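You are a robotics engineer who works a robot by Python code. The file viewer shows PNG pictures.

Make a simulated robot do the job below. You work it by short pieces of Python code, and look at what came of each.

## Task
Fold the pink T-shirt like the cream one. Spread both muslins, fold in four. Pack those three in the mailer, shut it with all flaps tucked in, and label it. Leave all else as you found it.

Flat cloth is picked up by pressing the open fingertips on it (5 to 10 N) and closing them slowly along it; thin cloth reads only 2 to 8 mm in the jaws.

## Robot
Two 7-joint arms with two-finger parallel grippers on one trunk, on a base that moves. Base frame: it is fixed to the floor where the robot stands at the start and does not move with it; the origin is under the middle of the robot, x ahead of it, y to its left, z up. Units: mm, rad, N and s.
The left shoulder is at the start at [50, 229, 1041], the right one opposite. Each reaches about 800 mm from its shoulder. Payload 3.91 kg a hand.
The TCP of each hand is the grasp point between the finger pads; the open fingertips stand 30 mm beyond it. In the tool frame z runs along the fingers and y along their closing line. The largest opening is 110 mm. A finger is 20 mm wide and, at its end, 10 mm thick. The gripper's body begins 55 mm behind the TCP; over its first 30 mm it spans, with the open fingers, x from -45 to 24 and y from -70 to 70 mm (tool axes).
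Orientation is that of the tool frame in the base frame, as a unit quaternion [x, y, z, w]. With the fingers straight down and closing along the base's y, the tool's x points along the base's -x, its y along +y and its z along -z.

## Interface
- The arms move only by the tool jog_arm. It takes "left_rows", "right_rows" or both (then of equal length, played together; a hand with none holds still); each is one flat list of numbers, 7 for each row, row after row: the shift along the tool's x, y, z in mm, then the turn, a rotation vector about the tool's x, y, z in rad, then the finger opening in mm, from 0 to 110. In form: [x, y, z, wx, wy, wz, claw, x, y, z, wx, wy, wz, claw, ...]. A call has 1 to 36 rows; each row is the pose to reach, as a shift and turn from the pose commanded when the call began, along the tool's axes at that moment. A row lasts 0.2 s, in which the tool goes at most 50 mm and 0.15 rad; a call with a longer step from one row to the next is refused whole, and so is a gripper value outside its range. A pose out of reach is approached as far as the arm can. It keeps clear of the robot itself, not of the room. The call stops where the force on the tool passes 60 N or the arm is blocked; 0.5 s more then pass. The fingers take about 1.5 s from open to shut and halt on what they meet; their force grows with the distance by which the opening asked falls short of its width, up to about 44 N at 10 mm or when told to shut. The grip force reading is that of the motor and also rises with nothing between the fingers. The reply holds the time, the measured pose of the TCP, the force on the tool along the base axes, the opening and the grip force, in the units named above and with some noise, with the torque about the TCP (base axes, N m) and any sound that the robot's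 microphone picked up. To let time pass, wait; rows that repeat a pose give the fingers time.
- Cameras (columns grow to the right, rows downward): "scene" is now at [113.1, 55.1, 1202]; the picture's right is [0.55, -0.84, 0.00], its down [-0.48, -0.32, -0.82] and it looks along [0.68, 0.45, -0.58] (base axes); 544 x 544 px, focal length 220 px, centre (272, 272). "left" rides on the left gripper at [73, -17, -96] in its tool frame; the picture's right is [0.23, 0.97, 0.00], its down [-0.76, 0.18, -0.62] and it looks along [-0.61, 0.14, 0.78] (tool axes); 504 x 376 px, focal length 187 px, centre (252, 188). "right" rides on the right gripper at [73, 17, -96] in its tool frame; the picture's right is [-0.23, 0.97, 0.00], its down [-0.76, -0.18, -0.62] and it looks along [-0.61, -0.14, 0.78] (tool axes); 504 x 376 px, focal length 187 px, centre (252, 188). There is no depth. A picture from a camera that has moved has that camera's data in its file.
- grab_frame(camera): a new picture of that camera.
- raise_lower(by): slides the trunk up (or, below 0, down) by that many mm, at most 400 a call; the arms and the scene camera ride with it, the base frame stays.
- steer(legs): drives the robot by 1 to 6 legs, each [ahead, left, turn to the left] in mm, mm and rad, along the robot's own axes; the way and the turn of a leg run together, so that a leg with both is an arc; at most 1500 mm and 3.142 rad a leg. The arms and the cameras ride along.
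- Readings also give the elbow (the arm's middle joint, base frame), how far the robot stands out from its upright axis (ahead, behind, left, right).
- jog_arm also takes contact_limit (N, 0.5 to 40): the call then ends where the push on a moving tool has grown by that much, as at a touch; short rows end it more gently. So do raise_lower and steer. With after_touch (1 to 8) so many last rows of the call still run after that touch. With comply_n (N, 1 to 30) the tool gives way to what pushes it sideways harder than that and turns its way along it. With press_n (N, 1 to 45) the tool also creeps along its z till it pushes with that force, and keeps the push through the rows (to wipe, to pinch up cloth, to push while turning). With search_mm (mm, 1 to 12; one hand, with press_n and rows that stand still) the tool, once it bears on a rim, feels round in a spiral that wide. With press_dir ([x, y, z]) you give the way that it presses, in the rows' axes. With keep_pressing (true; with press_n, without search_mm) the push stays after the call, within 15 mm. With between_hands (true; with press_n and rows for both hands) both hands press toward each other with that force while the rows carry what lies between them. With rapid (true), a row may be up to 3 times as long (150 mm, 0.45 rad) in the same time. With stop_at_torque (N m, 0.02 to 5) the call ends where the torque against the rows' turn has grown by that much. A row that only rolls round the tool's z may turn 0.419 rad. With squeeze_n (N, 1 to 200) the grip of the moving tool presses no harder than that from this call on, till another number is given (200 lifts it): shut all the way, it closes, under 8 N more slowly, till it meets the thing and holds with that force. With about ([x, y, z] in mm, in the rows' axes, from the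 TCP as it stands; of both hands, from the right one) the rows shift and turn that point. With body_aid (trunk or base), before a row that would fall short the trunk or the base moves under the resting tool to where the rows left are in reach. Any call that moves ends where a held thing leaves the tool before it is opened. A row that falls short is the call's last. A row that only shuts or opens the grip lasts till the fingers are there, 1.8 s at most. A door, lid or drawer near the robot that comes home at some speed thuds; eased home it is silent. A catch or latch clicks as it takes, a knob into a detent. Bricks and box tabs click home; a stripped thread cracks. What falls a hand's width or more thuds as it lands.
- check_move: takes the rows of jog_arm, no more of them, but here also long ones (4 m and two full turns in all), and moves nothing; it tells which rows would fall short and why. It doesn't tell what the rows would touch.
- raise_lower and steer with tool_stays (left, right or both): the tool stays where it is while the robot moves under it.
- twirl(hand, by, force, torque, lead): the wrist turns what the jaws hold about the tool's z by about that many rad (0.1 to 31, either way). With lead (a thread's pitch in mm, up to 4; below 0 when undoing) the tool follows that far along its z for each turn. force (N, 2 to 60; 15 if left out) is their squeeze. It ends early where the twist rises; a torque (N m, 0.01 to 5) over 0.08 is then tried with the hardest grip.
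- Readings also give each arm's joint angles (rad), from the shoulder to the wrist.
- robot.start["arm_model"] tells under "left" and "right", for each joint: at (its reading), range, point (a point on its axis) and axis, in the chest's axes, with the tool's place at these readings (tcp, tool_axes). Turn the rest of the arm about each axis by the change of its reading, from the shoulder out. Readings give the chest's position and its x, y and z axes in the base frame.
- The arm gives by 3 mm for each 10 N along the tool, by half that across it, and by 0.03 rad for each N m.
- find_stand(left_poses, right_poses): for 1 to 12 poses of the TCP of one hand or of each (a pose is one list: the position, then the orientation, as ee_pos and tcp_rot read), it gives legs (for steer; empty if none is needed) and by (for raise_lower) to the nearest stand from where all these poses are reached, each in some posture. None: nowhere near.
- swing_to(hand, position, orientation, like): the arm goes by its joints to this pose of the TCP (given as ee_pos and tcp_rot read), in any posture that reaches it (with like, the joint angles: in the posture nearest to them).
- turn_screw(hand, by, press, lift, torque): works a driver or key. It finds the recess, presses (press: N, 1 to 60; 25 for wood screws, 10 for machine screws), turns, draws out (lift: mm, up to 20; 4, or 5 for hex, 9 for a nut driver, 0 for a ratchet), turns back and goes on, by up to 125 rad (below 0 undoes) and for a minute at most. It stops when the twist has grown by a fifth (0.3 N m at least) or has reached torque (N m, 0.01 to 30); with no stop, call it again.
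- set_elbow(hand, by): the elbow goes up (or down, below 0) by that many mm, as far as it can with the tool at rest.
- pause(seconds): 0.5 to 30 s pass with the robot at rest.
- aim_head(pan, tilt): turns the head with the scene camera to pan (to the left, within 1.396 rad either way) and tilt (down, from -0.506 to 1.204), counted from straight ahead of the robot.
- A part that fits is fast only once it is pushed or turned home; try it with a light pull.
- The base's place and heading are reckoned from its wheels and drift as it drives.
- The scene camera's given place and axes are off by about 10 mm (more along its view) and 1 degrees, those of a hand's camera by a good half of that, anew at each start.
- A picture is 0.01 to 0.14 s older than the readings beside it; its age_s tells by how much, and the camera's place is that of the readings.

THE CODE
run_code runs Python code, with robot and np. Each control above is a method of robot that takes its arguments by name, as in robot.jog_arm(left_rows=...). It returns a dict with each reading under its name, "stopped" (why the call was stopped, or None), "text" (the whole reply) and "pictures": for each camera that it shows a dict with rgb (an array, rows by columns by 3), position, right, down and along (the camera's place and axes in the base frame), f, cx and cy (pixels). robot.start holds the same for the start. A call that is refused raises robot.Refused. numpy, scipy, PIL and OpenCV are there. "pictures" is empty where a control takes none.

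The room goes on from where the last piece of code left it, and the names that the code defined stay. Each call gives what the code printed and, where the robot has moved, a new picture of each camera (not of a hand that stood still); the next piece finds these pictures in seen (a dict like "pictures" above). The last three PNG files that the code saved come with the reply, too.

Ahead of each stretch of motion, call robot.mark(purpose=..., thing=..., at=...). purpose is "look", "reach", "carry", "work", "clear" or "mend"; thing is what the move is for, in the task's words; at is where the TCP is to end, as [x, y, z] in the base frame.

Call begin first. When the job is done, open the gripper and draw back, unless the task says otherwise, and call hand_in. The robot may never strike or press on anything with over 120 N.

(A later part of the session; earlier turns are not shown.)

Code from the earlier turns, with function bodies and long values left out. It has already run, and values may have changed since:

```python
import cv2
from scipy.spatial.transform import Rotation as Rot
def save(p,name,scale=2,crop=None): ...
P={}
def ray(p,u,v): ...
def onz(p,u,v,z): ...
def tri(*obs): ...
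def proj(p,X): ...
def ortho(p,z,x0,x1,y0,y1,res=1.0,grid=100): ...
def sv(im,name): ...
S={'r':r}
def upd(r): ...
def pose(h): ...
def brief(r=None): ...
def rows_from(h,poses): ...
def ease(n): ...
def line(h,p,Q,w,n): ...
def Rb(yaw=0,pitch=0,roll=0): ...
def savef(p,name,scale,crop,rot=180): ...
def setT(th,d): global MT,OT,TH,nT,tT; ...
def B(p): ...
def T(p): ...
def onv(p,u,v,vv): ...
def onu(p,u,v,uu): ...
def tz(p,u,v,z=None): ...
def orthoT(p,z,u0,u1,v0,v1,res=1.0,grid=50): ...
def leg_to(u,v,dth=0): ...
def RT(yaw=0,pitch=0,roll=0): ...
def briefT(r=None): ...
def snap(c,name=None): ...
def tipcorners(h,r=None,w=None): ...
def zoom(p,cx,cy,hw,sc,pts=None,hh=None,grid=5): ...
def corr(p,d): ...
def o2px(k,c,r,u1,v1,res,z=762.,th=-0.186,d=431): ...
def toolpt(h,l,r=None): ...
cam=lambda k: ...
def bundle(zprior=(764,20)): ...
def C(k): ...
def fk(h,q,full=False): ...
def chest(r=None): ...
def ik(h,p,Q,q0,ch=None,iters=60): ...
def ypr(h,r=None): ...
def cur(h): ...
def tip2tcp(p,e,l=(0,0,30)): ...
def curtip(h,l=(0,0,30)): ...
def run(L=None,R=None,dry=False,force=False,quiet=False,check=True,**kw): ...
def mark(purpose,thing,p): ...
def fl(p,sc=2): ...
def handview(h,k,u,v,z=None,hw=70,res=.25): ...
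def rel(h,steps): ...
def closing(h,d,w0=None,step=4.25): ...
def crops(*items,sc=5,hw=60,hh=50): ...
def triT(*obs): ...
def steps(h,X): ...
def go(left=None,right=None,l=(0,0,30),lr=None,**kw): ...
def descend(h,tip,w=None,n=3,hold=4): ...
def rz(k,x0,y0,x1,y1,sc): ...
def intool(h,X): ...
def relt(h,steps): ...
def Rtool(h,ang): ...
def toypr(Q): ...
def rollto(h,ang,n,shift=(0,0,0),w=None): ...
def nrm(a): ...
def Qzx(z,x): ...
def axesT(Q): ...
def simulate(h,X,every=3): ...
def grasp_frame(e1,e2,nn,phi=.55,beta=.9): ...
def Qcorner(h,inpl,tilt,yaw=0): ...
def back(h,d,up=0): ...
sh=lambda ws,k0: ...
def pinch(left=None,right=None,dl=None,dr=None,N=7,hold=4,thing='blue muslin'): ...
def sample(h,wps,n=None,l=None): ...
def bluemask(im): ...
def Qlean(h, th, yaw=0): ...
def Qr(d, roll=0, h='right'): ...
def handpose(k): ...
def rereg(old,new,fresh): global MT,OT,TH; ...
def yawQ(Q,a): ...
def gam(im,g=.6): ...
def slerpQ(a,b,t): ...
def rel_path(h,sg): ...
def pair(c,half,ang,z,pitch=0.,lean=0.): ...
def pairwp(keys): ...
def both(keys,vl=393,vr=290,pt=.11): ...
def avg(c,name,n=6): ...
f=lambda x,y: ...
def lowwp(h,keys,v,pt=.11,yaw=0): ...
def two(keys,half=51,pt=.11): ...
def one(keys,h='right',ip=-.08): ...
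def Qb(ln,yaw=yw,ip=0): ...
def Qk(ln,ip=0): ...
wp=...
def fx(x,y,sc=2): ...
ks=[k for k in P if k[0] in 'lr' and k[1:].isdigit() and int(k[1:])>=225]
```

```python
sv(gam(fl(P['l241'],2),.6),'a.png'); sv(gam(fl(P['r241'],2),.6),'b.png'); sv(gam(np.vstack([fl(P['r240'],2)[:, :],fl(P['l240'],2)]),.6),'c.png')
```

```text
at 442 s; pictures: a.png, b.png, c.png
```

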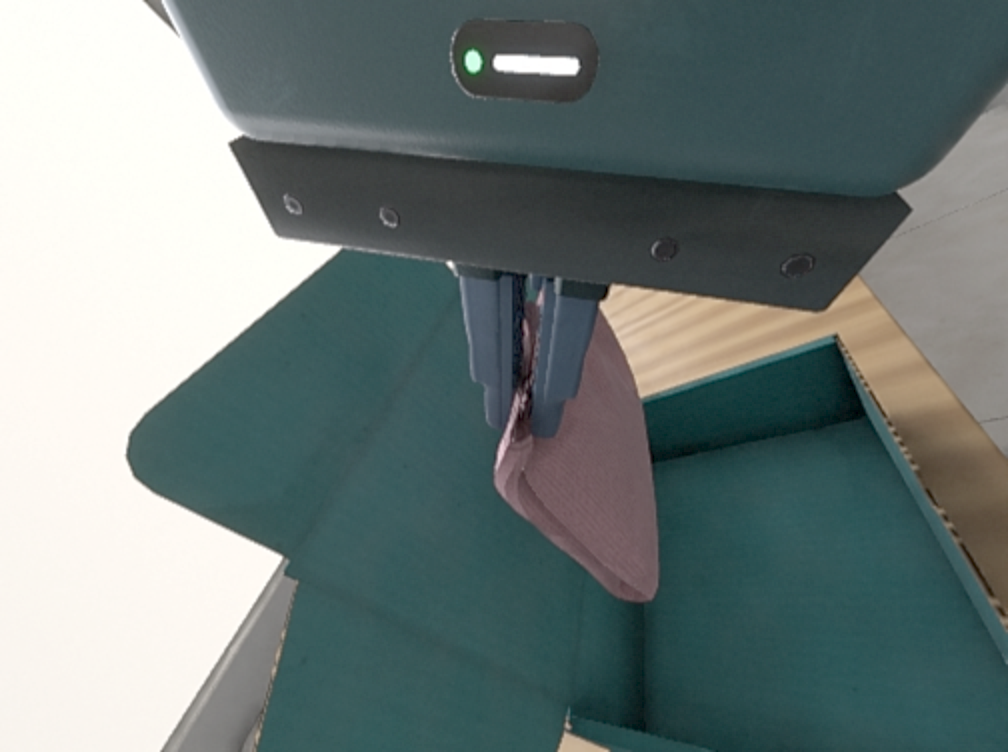

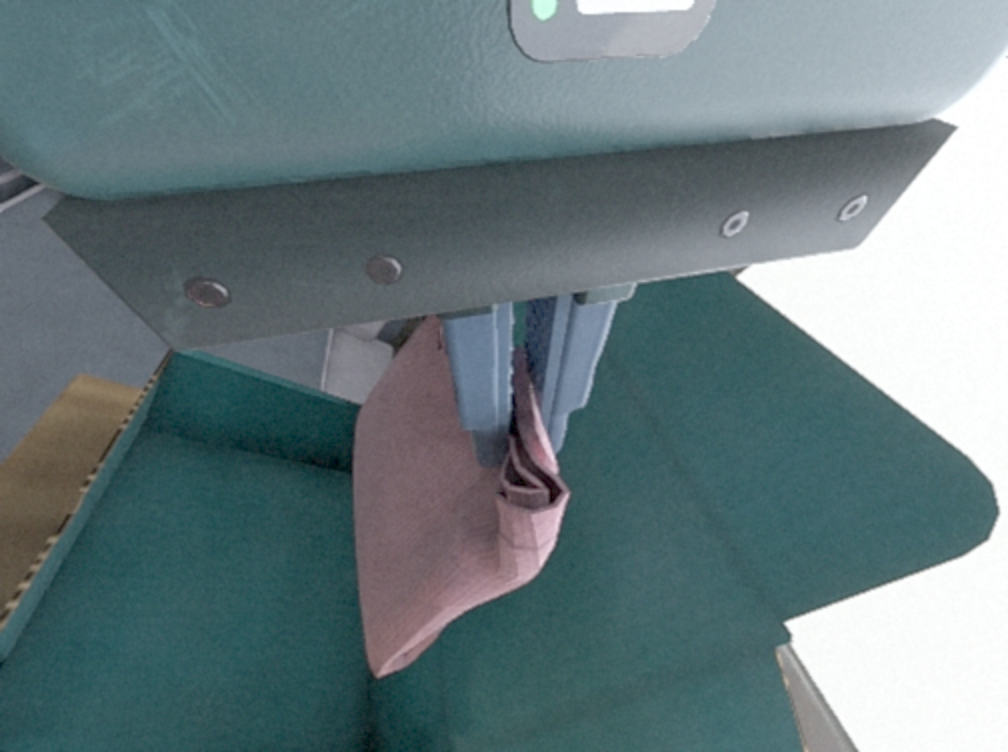

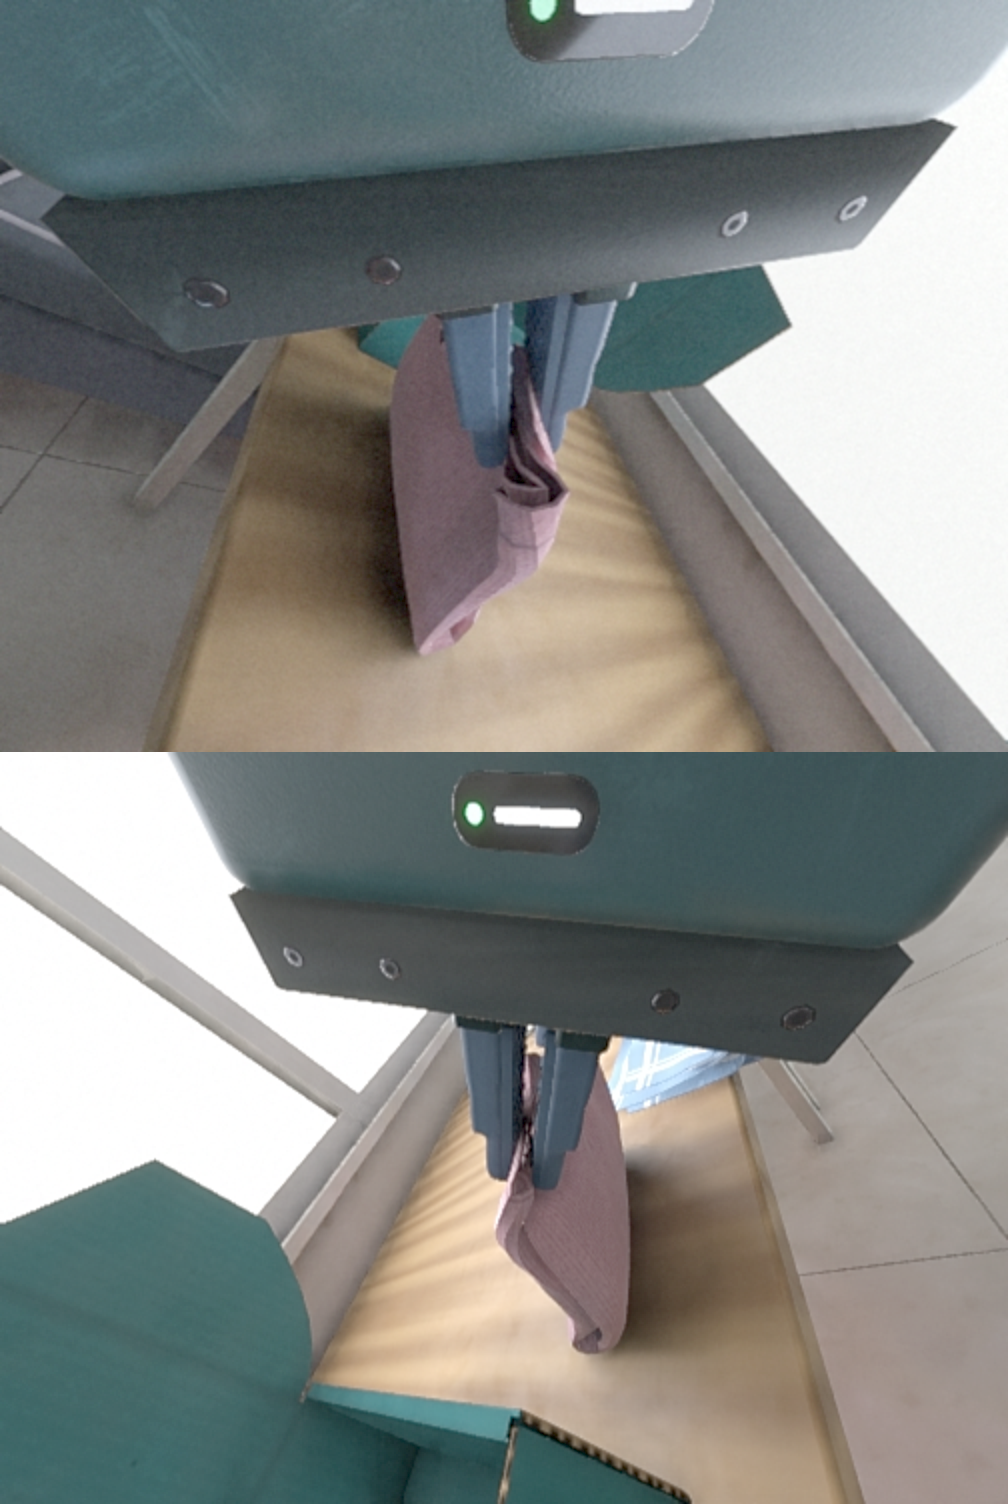

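```python
print('R top corner',triT(('s260',297.6,257.6),('r240',*fx(791,325)),('l240',*fx(157,408))))
print('R top corner hands',triT(('r240',*fx(791,325)),('l240',*fx(157,408))))
print('R low corner',triT(('s260',296,283),('r240',*fx(704,384)),('l240',*fx(264,467))))
print('L lid top',triT(('l241',*fx(285,573)),('l266',*fx(110,212))),triT(('l241',*fx(285,573)),('l266',*fx(110,212)),('s260',163.8,242.2)))
print('L crease top',triT(('l241',*fx(299,580)),('l266',*fx(120,221))))
print('L hinge',triT(('l241',*fx(570,712)),('l266',*fx(300,482))))
print('R lid top',triT(('r241',*fx(791,637)),('s260',263,243.4)))
print('R crease top',triT(('r241',*fx(778,648)),('s260',263.4,246.4)))
for nm,px in dict(Rtop=(297.6,257.6),Rlow=(296,283),Rcr=(263.4,246.4),Rlid=(263,243.4),Ltop=(133.6,256),Llow=(142.2,280.4),Lcr=(164,244.8),Llid=(163.8,242.2),Rh=(268,307),Lh=(179.4,306),Rcrlow=(264.4,305),Lcrlow=(181,304),tuckR=(253,212),tuckL=(164,211)).items():
    print(nm,np.round(onu(C('s260'),*px,272),1))
```

```text
R top corner (array([ 268.6,  390.9, 1023.8]), [3.6, 3.4, 4.5])
R top corner hands (array([ 261.4,  390.4, 1020.8]), [2.3, 2.3])
R low corner (array([267.4, 390.5, 947.2]), [1.6, 1.6, 2.3])
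L lid top (array([ 281.2,  719.1, 1063. ]), [0.6, 0.6]) (array([ 279.8,  719.9, 1063.5]), [0.4, 1.2, 1.0])
L crease top (array([ 277.1,  719.9, 1057.5]), [0.5, 0.5])
L hinge (array([279.8, 724. , 852.7]), [0.2, 0.2])
R lid top (array([ 271.7,  477.7, 1065.8]), [1.3, 1.3])
R crease top (array([ 262.9,  476.2, 1062.4]), [1.0, 1.0])
Rtop [ 272.   390.4 1025.9]
Rlow [272.  389.6 945.7]
Rcr [ 272.   475.7 1057.4]
Rlid [ 272.   476.4 1065.5]
Ltop [ 272.   803.2 1029.7]
Llow [272.  807.2 953.2]
Lcr [ 272.   717.5 1061.4]
Llid [ 272.   716.1 1068.4]
Rh [272.  466.9 856.4]
Lh [272.  728.5 859.3]
Rcrlow [272.  477.3 864.4]
Lcrlow [272.  721.9 867.3]
tuckR [ 272.   496.7 1143.1]
tuckL [ 272.   694.1 1145.2]
at 442 s; pictures: none, as the robot has not moved
```

```python
BX=dict(H=np.array([275.,598.5,855.]),b=-.02,hw=122.,L=209.)
def lidax(phi):
    Rb_=Rot.from_euler('z',BX['b'])
    return Rb_.apply([-np.cos(phi),0,np.sin(phi)]),Rb_.apply([-np.sin(phi),0,-np.cos(phi)]),Rb_.apply([0,1.,0])
def Gp(h,phi,al,s=148,d=67,gm=np.radians(38),back=0,off=(0,0,0)):
    sg=1 if h=='left' else -1
    es,n,ev=lidax(phi); ed=np.cos(al)*sg*ev+np.sin(al)*n
    z=-(np.cos(gm)*es+np.sin(gm)*ed); x=-(np.sin(gm)*es-np.cos(gm)*ed)
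    p=BX['H']+sg*BX['hw']*ev+s*es+d*ed-back*z+np.asarray(off,float)
    return p,Qzx(z,x)
D=np.radians
sh=np.array([0,-115.,0])
for h in('left','right'):
    p0,Q0=Gp(h,D(90),0,back=60)
    wp=[(10,p0+sh+[-100,0,0],Q0,30),(13,p0+sh,Q0,30)]
    k=13
    for ph,al in [(90,0),(90,25),(90,50),(90,75),(90,96),(70,96),(50,94),(34,92)]:
        k+=3; p,Q=Gp(h,D(ph),D(al)); wp.append((k,p+sh,Q,30))
    X=sample(h,wp,l=(0,0,30)); simulate(h,X)
    print(robot.check_move(**{h+'_rows':rows_from(h,X[:36])})['text'])
```

```text
l 3 tcp [ 66. 767. 999.] err 0 0.0 q [ 0.98  1.44 -0.83  2.08  1.76 -1.33 -1.  ] elb [-230.  989. 1121.] wr [  24.  836. 1171.]
l 6 tcp [ 107.  746. 1041.] err 0 0.0 q [ 1.11  1.2  -0.8   1.81  1.89 -1.56 -0.99] elb [-163.  968. 1097.] wr [  89.  842. 1203.]
l 9 tcp [ 161.  729. 1071.] err 0 0.0 q [ 1.25  0.96 -0.82  1.48  1.93 -1.72 -1.01] elb [ -97.  929. 1094.] wr [ 161.  845. 1222.]
l 12 tcp [ 258.  728. 1074.] err 0 0.0 q [ 1.46  0.63 -0.91  0.86  1.77 -1.82 -1.28] elb [ -23.  855. 1123.] wr [ 261.  845. 1224.]
l 15 tcp [ 280.  702. 1039.] err 0 0.0 q [ 1.43  0.54 -0.93  0.76  1.73 -1.74 -1.33] elb [  -9.  831. 1114.] wr [ 282.  819. 1189.]
l 18 tcp [ 257.  687. 1027.] err 0 0.0 q [ 1.28  0.72 -0.9   1.21  1.72 -1.52 -0.91] elb [ -45.  877. 1082.] wr [ 229.  800. 1176.]
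l 21 tcp [ 222.  670. 1027.] err 0 0.0 q [ 1.19  0.91 -0.92  1.69  1.49 -1.28 -0.19] elb [ -89.  919. 1075.] wr [ 146.  759. 1176.]
l 24 tcp [ 199.  640. 1027.] err 0 0.0 q [ 1.22  0.88 -1.01  1.95  1.12 -1.34  0.54] elb [ -81.  913. 1077.] wr [  92.  688. 1176.]
l 27 tcp [ 193.  604. 1027.] err 0 0.0 q [ 1.27  0.68 -1.09  1.98  0.85 -1.65  1.1 ] elb [ -37.  864. 1075.] wr [  77.  605. 1177.]
l 30 tcp [ 159.  599. 1004.] err 0 0.0 q [ 1.19  0.71 -1.21  2.21  0.52 -1.68  1.35] elb [ -50.  873. 1055.] wr [  14.  588. 1127.]
l 33 tcp [111. 602. 951.] err 0 0.0 q [ 0.95  0.81 -1.5   2.38 -0.25 -1.59  1.58] elb [ -95.  895. 1010.] wr [ -69.  596. 1011.]
l 36 tcp [ 89. 606. 890.] err 0 0.0 q [ 0.76  0.8  -1.73  2.16 -0.94 -1.54  1.84] elb [-125.  892.  971.] wr [-101.  605.  886.]
l 37 tcp [ 87. 606. 880.] err 0 0.0 q [ 0.74  0.78 -1.75  2.11 -1.02 -1.55  1.88] elb [-128.  889.  965.] wr [-102.  606.  867.]
left hand would fall short: row 26, 27, 28, 29, 30, 31, 32, 33, 34, 35, 36 (row 26: the arm would meet the other arm; short by 7.0 mm and 0.087 rad; another posture of the arm reaches the last pose; with body_aid the robot looks for a place from which the rows are in reach)
r 3 tcp [ 98. 507. 994.] err 0 0.0 q [ 1.44  0.17 -1.3   1.7   1.3  -1.69 -0.08] elb [  27.  194. 1105.] wr [  65.  483. 1179.]
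r 6 tcp [ 121.  359. 1039.] err 0 0.0 q [ 1.32  0.68 -1.02  1.87  1.59 -1.58 -0.41] elb [ -33.   44. 1088.] wr [ 105.  281. 1212.]
r 9 tcp [ 157.  249. 1071.] err 0 0.0 q [ 1.26  0.88 -0.85  1.62  1.87 -1.62 -0.8 ] elb [ -77.   -4. 1088.] wr [ 153.  135. 1223.]
r 12 tcp [ 247.  239. 1074.] err 0 0.0 q [ 1.4   0.64 -0.9   1.1   1.79 -1.71 -1.05] elb [ -24.   53. 1108.] wr [ 245.  122. 1224.]
r 15 tcp [ 271.  265. 1039.] err 0 0.0 q [ 1.38  0.55 -0.93  0.99  1.74 -1.64 -1.11] elb [ -10.   78. 1099.] wr [ 268.  148. 1189.]
r 18 tcp [ 249.  281. 1027.] err 0 0.0 q [ 1.27  0.68 -0.93  1.35  1.67 -1.43 -0.71] elb [ -37.   43. 1077.] wr [ 217.  169. 1176.]
r 21 tcp [ 214.  299. 1027.] err 0 0.0 q [ 1.23  0.81 -0.99  1.77  1.37 -1.27  0.03] elb [ -64.   12. 1075.] wr [ 135.  213. 1176.]
r 24 tcp [ 193.  330. 1027.] err 0 0.0 q [ 1.27  0.73 -1.08  1.97  1.01 -1.43  0.74] elb [ -45.   34. 1077.] wr [  84.  286. 1176.]
r 27 tcp [ 188.  366. 1027.] err 0 0.0 q [ 1.32  0.49 -1.16  1.92  0.8  -1.74  1.25] elb [  -5.   96. 1078.] wr [  72.  370. 1177.]
r 30 tcp [ 154.  373. 1004.] err 0 0.0 q [ 1.27  0.49 -1.31  2.12  0.5  -1.81  1.49] elb [  -9.   97. 1061.] wr [  10.  390. 1127.]
r 33 tcp [107. 372. 951.] err 0 0.0 q [ 1.13  0.53 -1.69  2.28 -0.17 -1.84  1.71] elb [ -29.   88. 1021.] wr [ -73.  385. 1011.]
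r 36 tcp [ 85. 369. 890.] err 0 0.0 q [ 1.01  0.48 -2.    2.08 -0.74 -1.87  1.89] elb [-44.  99. 983.] wr [-105.  377.  886.]
r 37 tcp [ 83. 368. 880.] err 0 0.0 q [ 0.99  0.47 -2.04  2.03 -0.8  -1.88  1.92] elb [-46. 103. 977.] wr [-107.  376.  867.]
every row is in reach
at 442 s; pictures: scene
```

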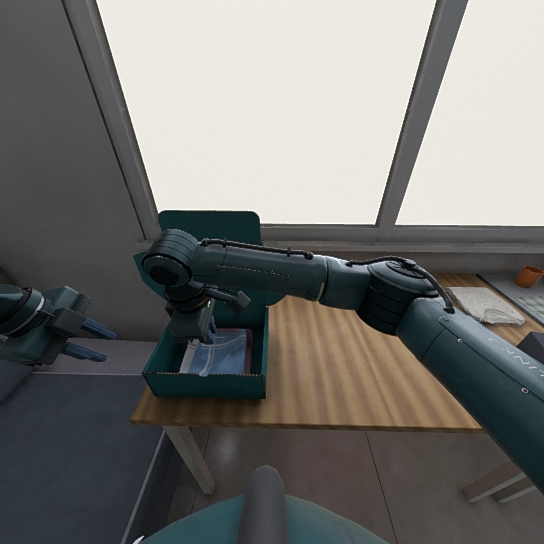

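```python
sh=np.array([0,-125.,0])
pL,QL=Gp('left',D(90),0,back=55); pR,QR=Gp('right',D(90),0,back=55)
mark('reach','mailer side flaps',Gp('right',D(90),0,back=30)[0])
r=go([(10,pL+sh+[-95,0,0],QL,32)],[(10,pR+sh+[-95,0,0],QR,32)])
if r:
    r=upd(robot.steer(legs=[leg_to(-331,581)])); briefT()
    avg('scene','s267',5); avg('right','r267',4); avg('left','l267',4)
    sv(gam(rz('s267',170,190,370,410,5),.6),'a.png'); sv(gam(fl(P['r267'],2),.6),'b.png'); sv(gam(fl(P['l267'],2),.6),'c.png')
```

```text
t 444.9 stopped: None | base [-331.  456.] 0.005 chest z 1140.5
  left [ 185.   714.5 1070.7] ypr [-1.593  0.664  0.002] F [-1.6 -0.  -0.3] w 30.4 g 0.0 elb [ -75.  912. 1098.] q [ 1.31  0.87 -0.87  1.37  1.91 -1.72 -1.03]
  right [ 176.4  232.5 1069.1] ypr [1.552 0.663 0.003] F [-0.5 -0.2  0.3] w 31.8 g 0.1 elb [ -72.    1. 1090.] q [ 1.27  0.86 -0.85  1.49  1.88 -1.65 -0.89]
t 448.5 stopped: stopped in leg 1: the robot was blocked (the scanner: something stands in the base's way); the commanded pose is now the measured one | base [-331.  506.] 0.001 chest z 1140.4
  left [ 186.   764.7 1070.6] ypr [-1.596  0.663  0.001] F [-1.6  0.4 -0.1] w 30.4 g 0.1 elb [ -74.  964. 1098.] q [ 1.31  0.88 -0.87  1.37  1.91 -1.72 -1.04]
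  right [ 174.8  283.  1069.4] ypr [1.549 0.663 0.005] F [-0.4 -0.2 -0.1] w 31.8 g 0.0 elb [ -74.   52. 1090.] q [ 1.27  0.86 -0.85  1.49  1.88 -1.65 -0.89]
  >> stops so far: 1
  >> stopped in leg 1: the robot was blocked (the scanner: something stands in the base's way); the commanded pose is now the measured one
at 448 s; pictures: scene, right, left, a.png, b.png, c.png
```

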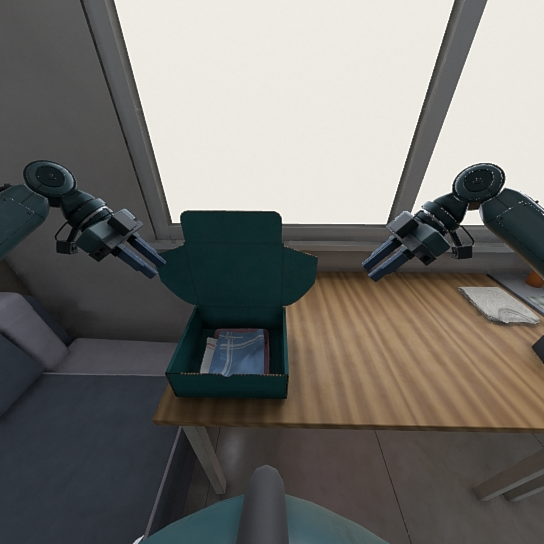

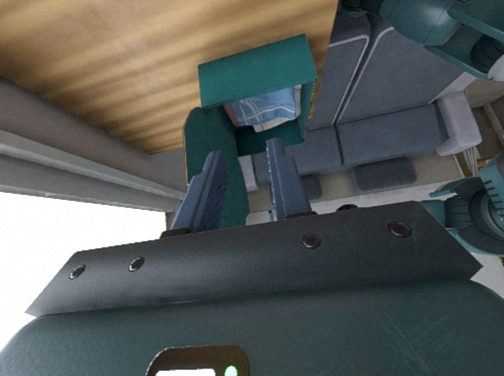

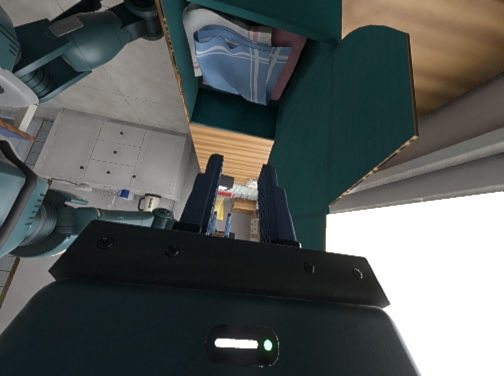

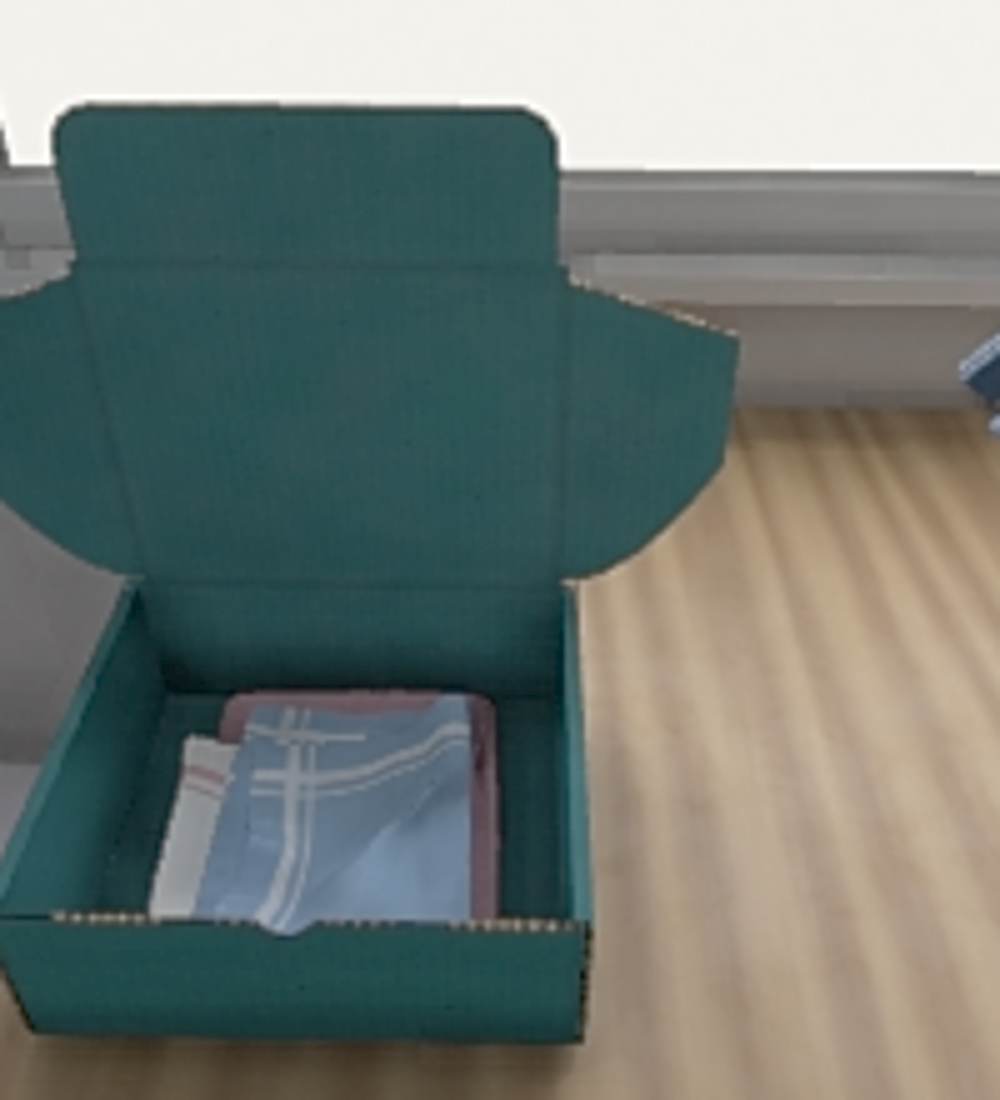

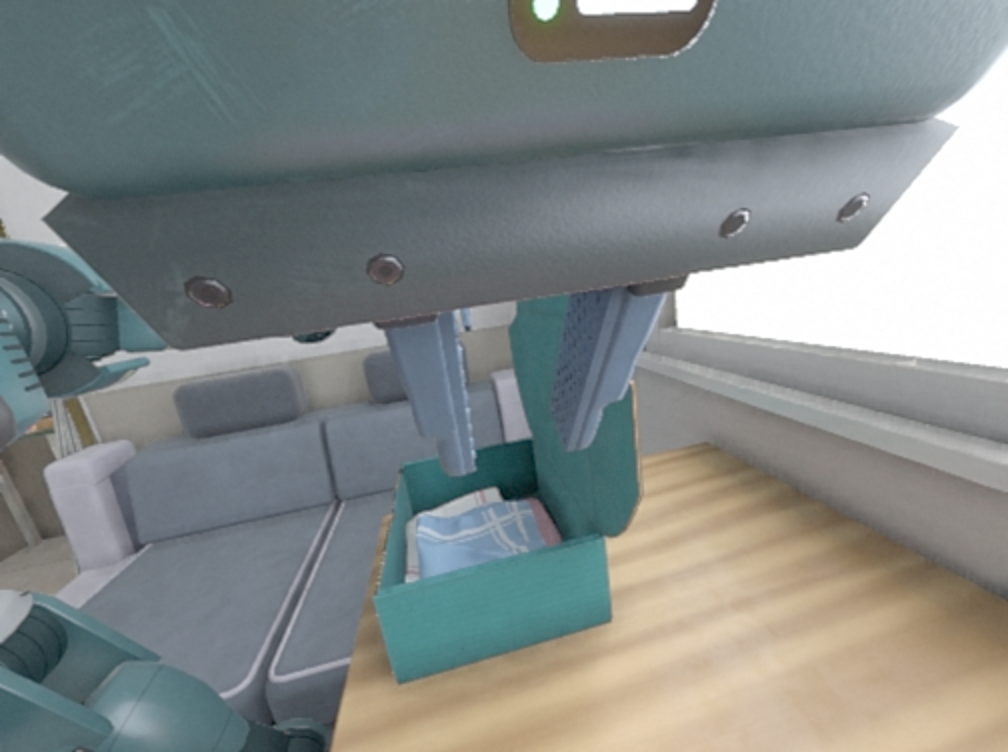

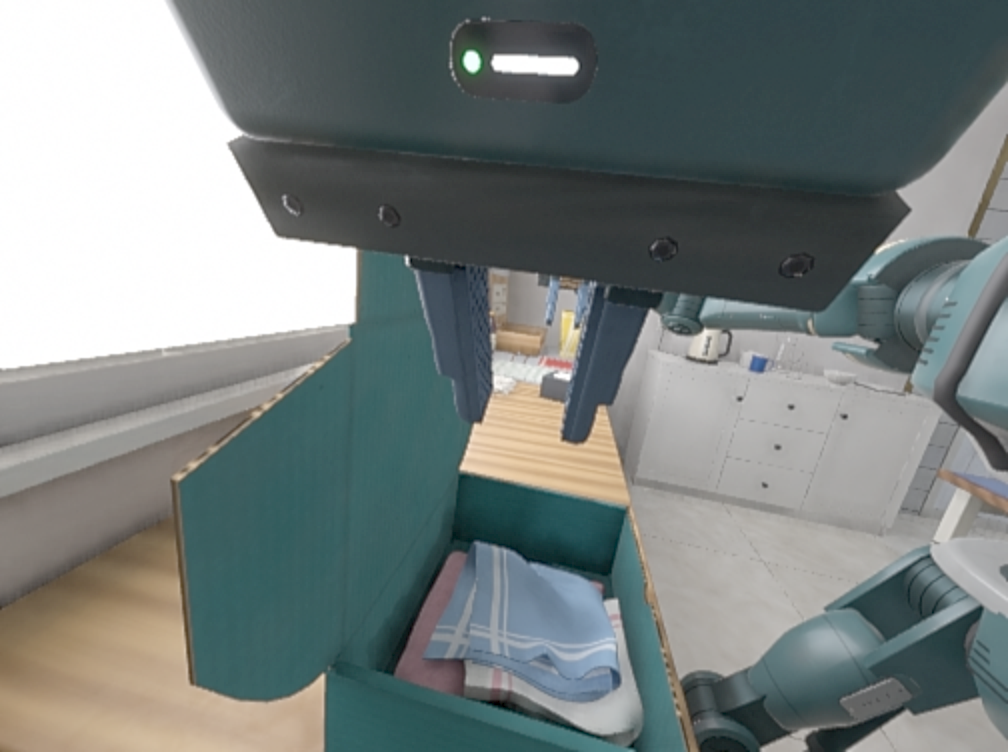

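```python
print('R top',triT(('s267',170+739/5,190+336/5),('r267',*fx(633,382))))
print('R low',triT(('s267',170+722/5,190+466/5),('r267',*fx(640,497))))
print('R hinge outer',triT(('s267',170+578/5,190+586/5),('r267',*fx(604,538))))
print('R front top',triT(('s267',170+592/5,190+923/5),('r267',*fx(376,598))))
print('R front bottom',triT(('s267',170+583/5,190+1041/5),('r267',*fx(399,684))), tz(C('r267'),*fx(399,684),759), tz(C('r267'),*fx(611,621),759))
print('L low',triT(('l267',*fx(191,683)),('l266',*fx(97,486))),triT(('l267',*fx(191,683)),('s260',142.2,280.4)))
print('L top',triT(('l267',*fx(177,478)),('s260',133.6,256)))
print('L crease top',triT(('l267',*fx(351,339)),('l266',*fx(120,221)),('l241',*fx(299,580))),triT(('l267',*fx(351,339)),('s267',170+72/5,190+274/5)))
print('R front top from L',triT(('l267',*fx(629,507)),('r267',*fx(376,598))))
sv(gam(rz('r267',170,100,260,230,7),.6),'a.png'); sv(gam(rz('l267',310,10,430,230,4),.6),'b.png'); sv(gam(rz('s267',140,230,200,320,10),.5),'c.png')
for h in('left','right'):
    p0,Q0=Gp(h,D(90),0,off=(0,0,55))
    wp=[(4,p0,Q0,30)]
    k=4
    for ph,al in [(90,0),(90,25),(90,50),(90,75),(90,96),(70,96),(50,94),(34,92)]:
        k+=3; p,Q=Gp(h,D(ph),D(al)); wp.append((k,p,Q,30))
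    globals()['wp'+h[0]]=wp
go(wpl,wpr,dry=True)
```

```text
R top (array([ 271.3,  389.3, 1027.2]), [0.4, 0.4])
R low (array([271.6, 388.9, 944. ]), [0.3, 0.3])
R hinge outer (array([273.7, 464.5, 853.8]), [0.4, 0.4])
R front top (array([ 62.4, 468. , 852.9]), [1.0, 1.0])
R front bottom (array([ 61.4, 468.7, 753.3]), [0.4, 0.4]) [ 62.62332406 463.49884599 759.        ] [272.63239685 461.83021925 759.        ]
L low (array([283.4, 806.4, 945.7]), [1.5, 1.5]) (array([277.3, 809.4, 951.7]), [2.0, 2.0])
L top (array([ 278.3,  807.1, 1028. ]), [1.7, 1.7])
L crease top (array([ 277.7,  719.7, 1058.2]), [1.3, 1.0, 0.6]) (array([ 277.6,  719.5, 1059. ]), [0.5, 0.5])
R front top from L (array([ 60.4, 466.4, 854.1]), [1.7, 1.7])
too long 37
at 448 s; pictures: a.png, b.png, c.png
```

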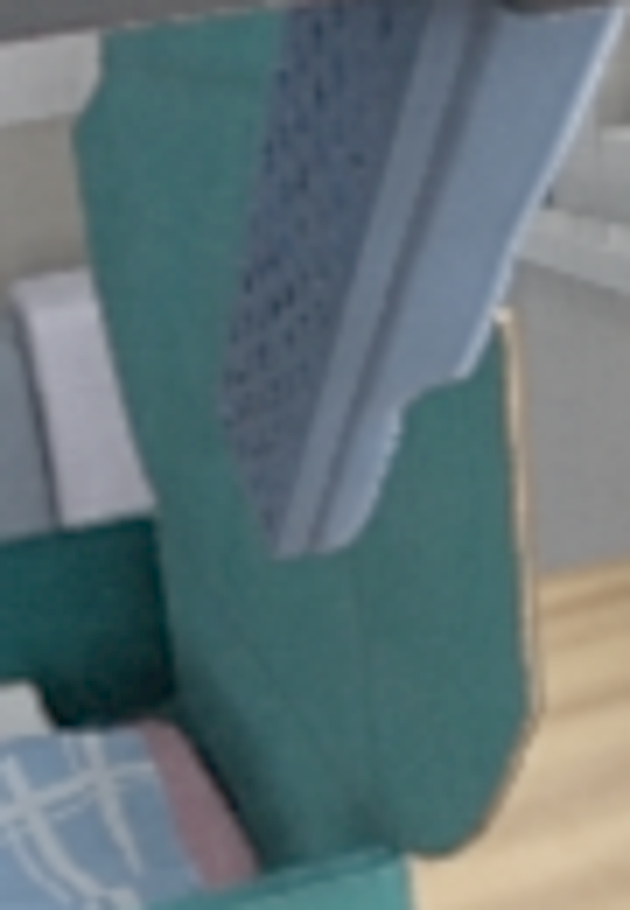

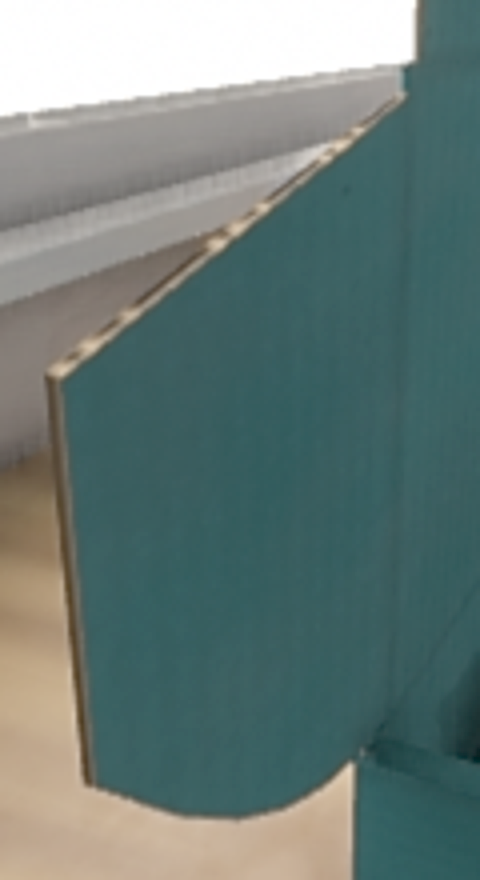

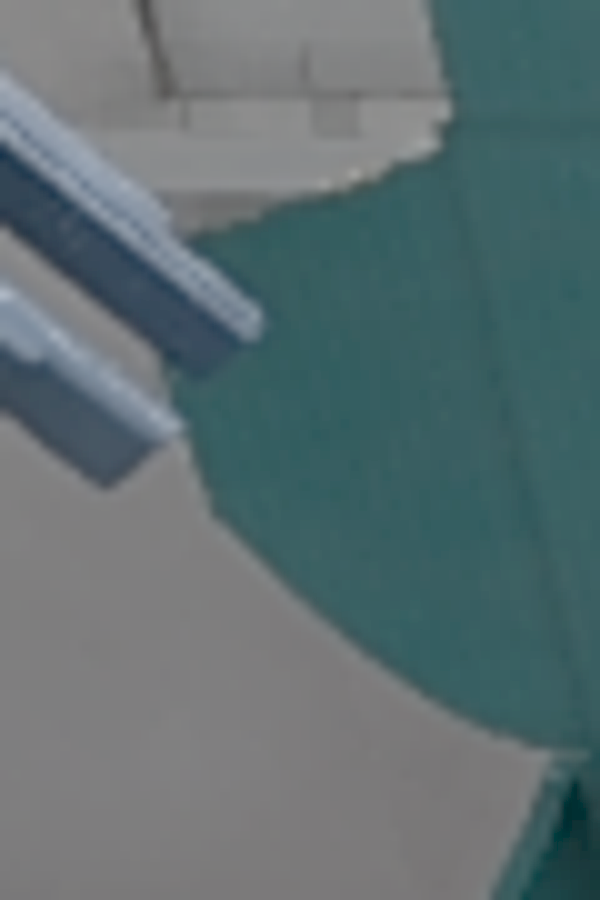

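```python
BX.update(H=np.array([276.,598.,855.]),b=-.022)
def chk(seq,back=None):
    a={}
    for h in('left','right'):
        X=[]
        for s_ in seq:
            p,Q=s_(h); X.append((B(p)-Q.apply([0,0,30]),Q,30))
        a[h+'_rows']=rows_from(h,X)
    print(robot.check_move(**a)['text'])
seq=[lambda h:Gp(h,D(90),0,off=(-80,0,60)),lambda h:Gp(h,D(90),0,off=(0,0,58))]+[(lambda h,ph=ph,al=al:Gp(h,D(ph),D(al))) for ph,al in [(90,0),(90,25),(90,50),(90,75),(90,96),(80,96),(70,96),(60,95),(50,94),(42,93),(34,92)]]
chk(seq)
for h in('left','right'):
    X=[]
    for s_ in seq:
        p,Q=s_(h); X.append((B(p)-Q.apply([0,0,30]),Q,30))
    simulate(h,X,1)
```

```text
every row is in reach
l 1 tcp [ 201.  805. 1087.] err 0 0.0 q [ 1.38  0.86 -0.87  1.19  1.89 -1.81 -1.15] elb [ -68.  960. 1112.] wr [ 203.  922. 1236.]
l 2 tcp [ 281.  805. 1085.] err 0 0.0 q [ 1.59  0.52 -0.96  0.5   1.72 -1.88 -1.48] elb [  -4.  876. 1157.] wr [ 283.  922. 1234.]
l 3 tcp [ 281.  805. 1027.] err 0 0.0 q [ 1.46  0.57 -0.95  0.6   1.73 -1.79 -1.5 ] elb [ -11.  888. 1121.] wr [ 283.  922. 1176.]
l 4 tcp [ 244.  798. 1027.] err 0 0.0 q [ 1.23  0.9  -0.89  1.31  1.74 -1.45 -0.81] elb [ -82.  968. 1084.] wr [ 197.  905. 1176.]
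l 5 tcp [ 214.  776. 1027.] err 0 0.0 q [ 1.16  1.05 -0.92  1.73  1.5  -1.23 -0.13] elb [-122.  997. 1085.] wr [ 126.  853. 1176.]
l 6 tcp [ 197.  744. 1027.] err 0 0.0 q [ 1.18  1.   -0.97  1.98  1.11 -1.35  0.6 ] elb [-108.  987. 1082.] wr [  84.  777. 1176.]
l 7 tcp [ 194.  713. 1027.] err 0 0.0 q [ 1.21  0.8  -1.01  2.01  0.85 -1.65  1.06] elb [ -64.  947. 1070.] wr [  77.  703. 1176.]
l 8 tcp [ 165.  714. 1009.] err 0 0.0 q [ 1.1   0.91 -1.04  2.22  0.63 -1.56  1.2 ] elb [ -94.  969. 1056.] wr [  24.  704. 1137.]
l 9 tcp [140. 714. 987.] err 0 0.0 q [ 0.96  0.99 -1.12  2.37  0.31 -1.47  1.34] elb [-123.  984. 1041.] wr [ -21.  705. 1088.]
l 10 tcp [119. 716. 961.] err 5 0.0 q [ 0.8   1.04 -1.23  2.41 -0.09 -1.37  1.48] elb [-151.  993. 1025.] wr [ -53.  709. 1030.]
l 11 tcp [103. 718. 932.] err 0 0.0 q [ 0.64  1.06 -1.32  2.39 -0.52 -1.31  1.65] elb [-177.  997. 1009.] wr [-83. 714. 971.]
l 12 tcp [ 94. 720. 906.] err 0 0.0 q [ 0.53  1.04 -1.39  2.29 -0.85 -1.29  1.8 ] elb [-189.  994.  994.] wr [-96. 718. 920.]
l 13 tcp [ 89. 721. 880.] err 0 0.0 q [ 0.46  1.   -1.43  2.14 -1.13 -1.31  1.95] elb [-195.  985.  976.] wr [-101.  721.  867.]
r 1 tcp [ 191.  391. 1087.] err 0 0.0 q [ 1.36  0.62 -0.93  1.46  1.79 -1.57 -0.7 ] elb [ -23.  111. 1099.] wr [ 189.  274. 1236.]
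r 2 tcp [ 271.  391. 1085.] err 0 0.0 q [ 1.48  0.41 -0.97  0.97  1.73 -1.62 -0.96] elb [   9.  170. 1124.] wr [ 269.  274. 1234.]
r 3 tcp [ 271.  391. 1027.] err 0 0.0 q [ 1.37  0.43 -0.98  1.02  1.71 -1.54 -1.  ] elb [   3.  162. 1093.] wr [ 269.  274. 1176.]
r 4 tcp [ 235.  399. 1027.] err 0 0.0 q [ 1.28  0.63 -1.02  1.53  1.51 -1.3  -0.32] elb [ -30.  108. 1076.] wr [ 184.  294. 1176.]
r 5 tcp [ 207.  423. 1027.] err 0 0.0 q [ 1.27  0.63 -1.07  1.82  1.14 -1.32  0.41] elb [ -31.  108. 1073.] wr [ 115.  349. 1176.]
r 6 tcp [ 190.  456. 1027.] err 0 0.0 q [ 1.27  0.44 -1.11  1.89  0.82 -1.62  0.97] elb [  -4.  161. 1064.] wr [  77.  428. 1176.]
r 7 tcp [ 189.  487. 1027.] err 0 0.0 q [ 1.29  0.21 -1.14  1.75  0.65 -1.88  1.31] elb [  15.  229. 1063.] wr [  72.  502. 1176.]
r 8 tcp [ 160.  487. 1009.] err 0 0.0 q [ 1.24  0.26 -1.26  1.95  0.46 -1.88  1.44] elb [   8.  216. 1046.] wr [  20.  503. 1137.]
r 9 tcp [135. 488. 987.] err 0 0.0 q [ 1.19  0.28 -1.41  2.07  0.22 -1.89  1.56] elb [   1.  210. 1031.] wr [ -25.  504. 1088.]
r 10 tcp [114. 487. 961.] err 0 0.0 q [ 1.15  0.3  -1.6   2.13 -0.04 -1.9   1.66] elb [  -6.  206. 1016.] wr [ -62.  501. 1033.]
r 11 tcp [ 98. 486. 932.] err 0 0.0 q [ 1.06  0.29 -1.76  2.1  -0.35 -1.91  1.72] elb [-20. 206. 990.] wr [-88. 498. 971.]
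r 12 tcp [ 89. 485. 906.] err 0 0.0 q [ 1.01  0.29 -1.88  2.02 -0.57 -1.91  1.78] elb [-29. 208. 974.] wr [-100.  495.  920.]
r 13 tcp [ 83. 483. 880.] err 0 0.0 q [ 0.95  0.27 -1.97  1.89 -0.76 -1.91  1.85] elb [-39. 213. 958.] wr [-106.  491.  867.]
at 448 s; pictures: scene
```

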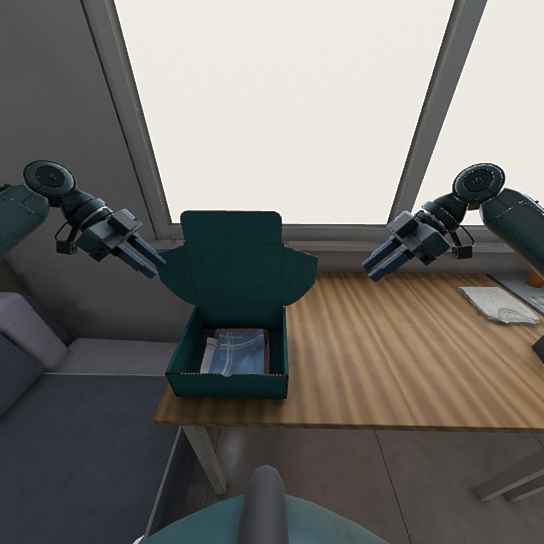

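```python
def gw(k,h,ph,al,w,**kw):
    p,Q=Gp(h,D(ph),D(al),**kw); return (k,p,Q,w)
mark('reach','mailer side flaps',Gp('right',D(90),0,back=30)[0])
L=[gw(3,'left',90,0,32,off=(-50,-6,60)),gw(5,'left',90,0,32,off=(-5,0,57)),gw(6,'left',90,0,32,off=(0,0,42)),gw(9,'left',90,0,24)]
R=[gw(3,'right',90,0,32,off=(-50,-22,58)),gw(5,'right',90,0,32,off=(-5,-3,57)),gw(6,'right',90,0,32,off=(0,0,42)),gw(9,'right',90,0,24)]
r=go(L,R)
avg('scene','s268',5); avg('right','r268',4); avg('left','l268',4)
sv(gam(rz('s268',120,190,360,330,4),.6),'a.png'); sv(gam(rz('r268',160,30,320,250,4),.6),'b.png'); sv(gam(rz('l268',160,30,320,250,4),.6),'c.png')
```

```text
t 450.6 stopped: None | base [-331.  506.] 0.001 chest z 1140.4
  left [ 280.5  805.4 1026.8] ypr [-1.6    0.664  0.004] F [-1.3  0.1 -0.2] w 24.4 g 0.2 elb [ -10.  887. 1120.] q [ 1.45  0.56 -0.93  0.59  1.71 -1.8  -1.5 ]
  right [ 271.4  390.4 1026.1] ypr [1.542 0.664 0.004] F [-0.5 -0.4 -0.1] w 23.8 g 0.0 elb [   2.  162. 1092.] q [ 1.36  0.44 -0.98  1.02  1.71 -1.54 -1.  ]
  >> stops so far: 1
at 451 s; pictures: scene, right, left, a.png, b.png, c.png
```

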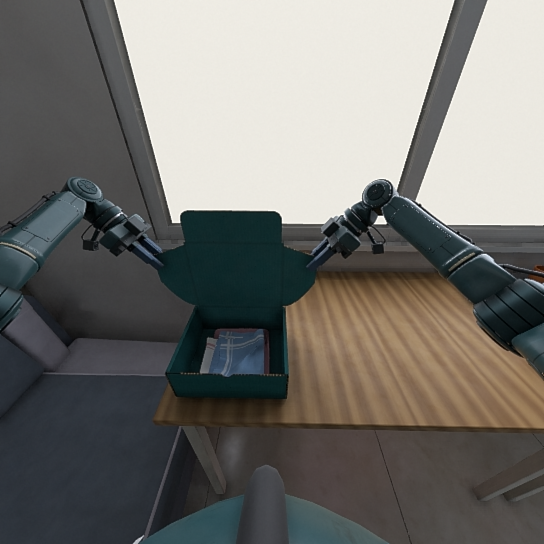

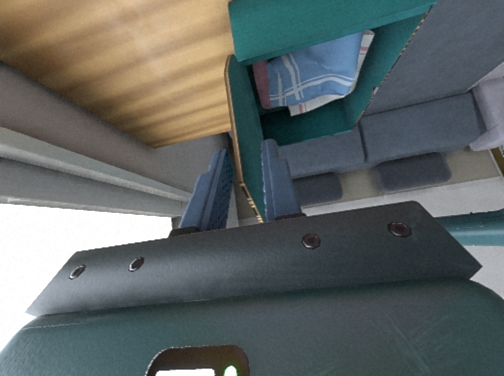

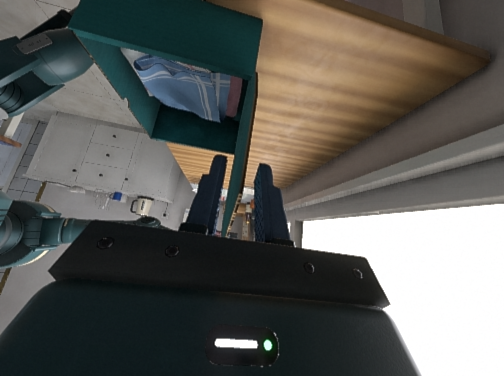

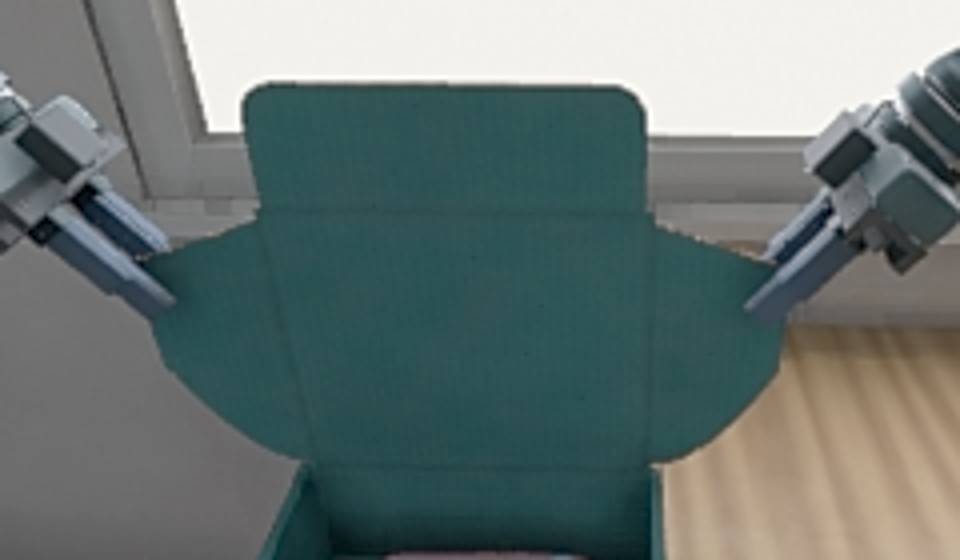

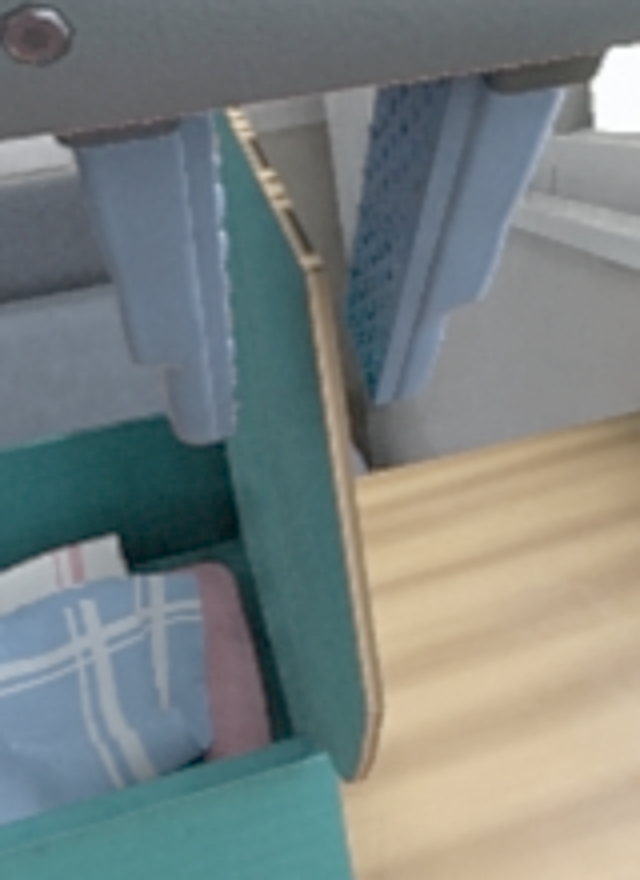

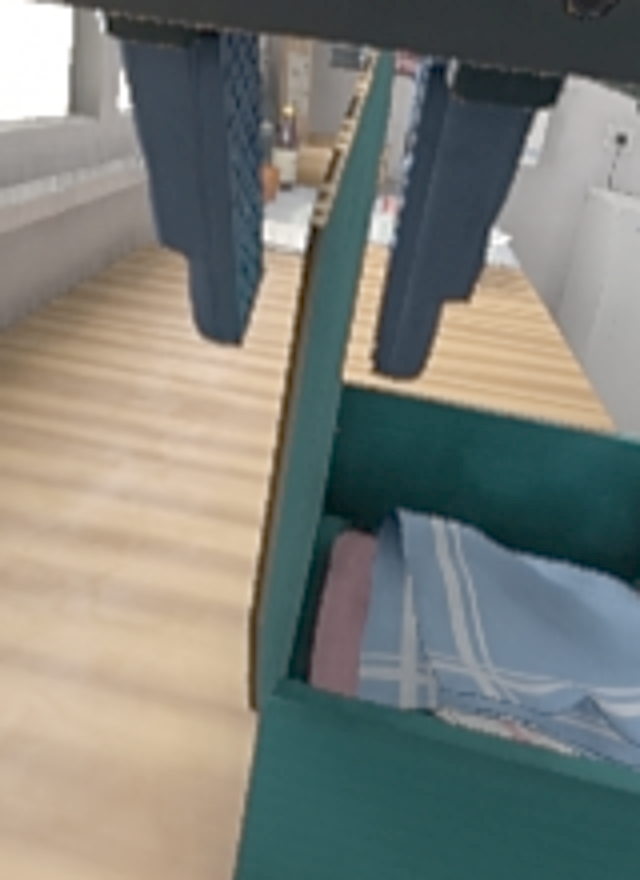

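```python
def uz(x,y,x1,y1,sc): return (x1-x/sc,y1-y/sc)
Rt=triT(('r268',*uz(313,262,320,250,4)),('r267',*uz(505,315,260,230,7)))
Rl=triT(('r268',*uz(376,712,320,250,4)),('r267',*uz(535,715,260,230,7)))
Lt=triT(('l268',*uz(318,226,320,250,4)),('l267',*uz(55,375,430,230,4)))
Ll=triT(('l268',*uz(254,705,320,250,4)),('l267',*uz(90,785,430,230,4)))
print(Rt,Rl,Lt,Ll,sep='\n')
print(curtip('left'),curtip('right'))
# fingertip pixel check
for h,k,pts in(('right','r268',[(232,438),(376,403)]),('left','l268',[(241,343),(377,372)])):
    w=S['r'][h+'_gripper_width']
    for y in(-w/2,w/2):
        for x in (10,):
            q=proj(P[k],toolpt(h,[x,y,30])); print(h,y,np.round((np.array([320,250])-q)*4),end=' ')
    print(pts)
print(triT(('r268',*uz(328,756,320,250,4)),('r267',*fx(604,538))))
```

```text
(array([ 275.1,  396.8, 1025.4]), [0.3, 0.3])
(array([274.6, 392.5, 941.1]), [0.4, 0.4])
(array([ 281. ,  805.8, 1027.6]), [0.3, 0.3])
(array([281.6, 808. , 938.3]), [7.2, 7.2])
[ 280.06255933  786.91790436 1003.17080363] [ 271.85538132  408.85850131 1002.47080363]
right -11.9 [346. 383.] right 11.9 [222. 409.] [(232, 438), (376, 403)]
left -12.2 [323. 412.] left 12.2 [195. 384.] [(241, 343), (377, 372)]
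(array([274.6, 464.9, 853.1]), [0.7, 0.7])
at 451 s; pictures: none, as the robot has not moved
```

```python
for h,k,pts in(('right','r268',[(232,438),(376,403)]),('left','l268',[(241,343),(377,372)])):
    w=S['r'][h+'_gripper_width']
    for y in(-w/2,w/2):
        for x in (10,):
            q=proj(C(k),toolpt(h,[x,y,30])); print(h,y,np.round((np.array([320,250])-q)*4),end=' ')
    print(pts)
# overlay model of flaps on the pictures
def lidpt(s,t,phi):  # s along lid, t across (left +)
    es,n,ev=lidax(phi); return BX['H']+s*es+t*ev
def flappt(h,s,d,phi,al):
    sg=1 if h=='left' else -1; es,n,ev=lidax(phi); ed=np.cos(al)*sg*ev+np.sin(al)*n
    return BX['H']+sg*BX['hw']*ev+s*es+d*ed
FO=[(3,0),(12,25),(29,45),(57,68),(91,85),(172,85),(203,0),(3,0)]
def ovl(k,polys,x0,y0,x1,y1,sc,g=.6):
    im=np.ascontiguousarray(gam(rz(k,x0,y0,x1,y1,sc),g))
    for pl in polys:
        q=np.array([proj(C(k),B(p)) for p in pl])
        q=(q-[x0,y0])*sc if k[0]=='s' else (np.array([x1,y1])-q)*sc
        cv2.polylines(im,[q.round().astype(np.int32)],False,(255,255,0),1,cv2.LINE_AA)
    return im
def model(phi,aL,aR): return [[flappt('left',s,d,phi,aL) for s,d in FO],[flappt('right',s,d,phi,aR) for s,d in FO],[lidpt(0,122,phi),lidpt(0,-122,phi),lidpt(209,-122,phi),lidpt(209,122,phi),lidpt(0,122,phi)]]
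m=model(D(90),0,0)
sv(ovl('s268',m,120,190,360,330,4),'a.png'); sv(ovl('r268',m,160,30,320,250,4),'b.png'); sv(ovl('l268',m,160,30,320,250,4),'c.png')
```

```text
right -11.9 [374. 406.] right 11.9 [242. 434.] [(232, 438), (376, 403)]
left -12.2 [366. 379.] left 12.2 [243. 354.] [(241, 343), (377, 372)]
at 451 s; pictures: a.png, b.png, c.png
```

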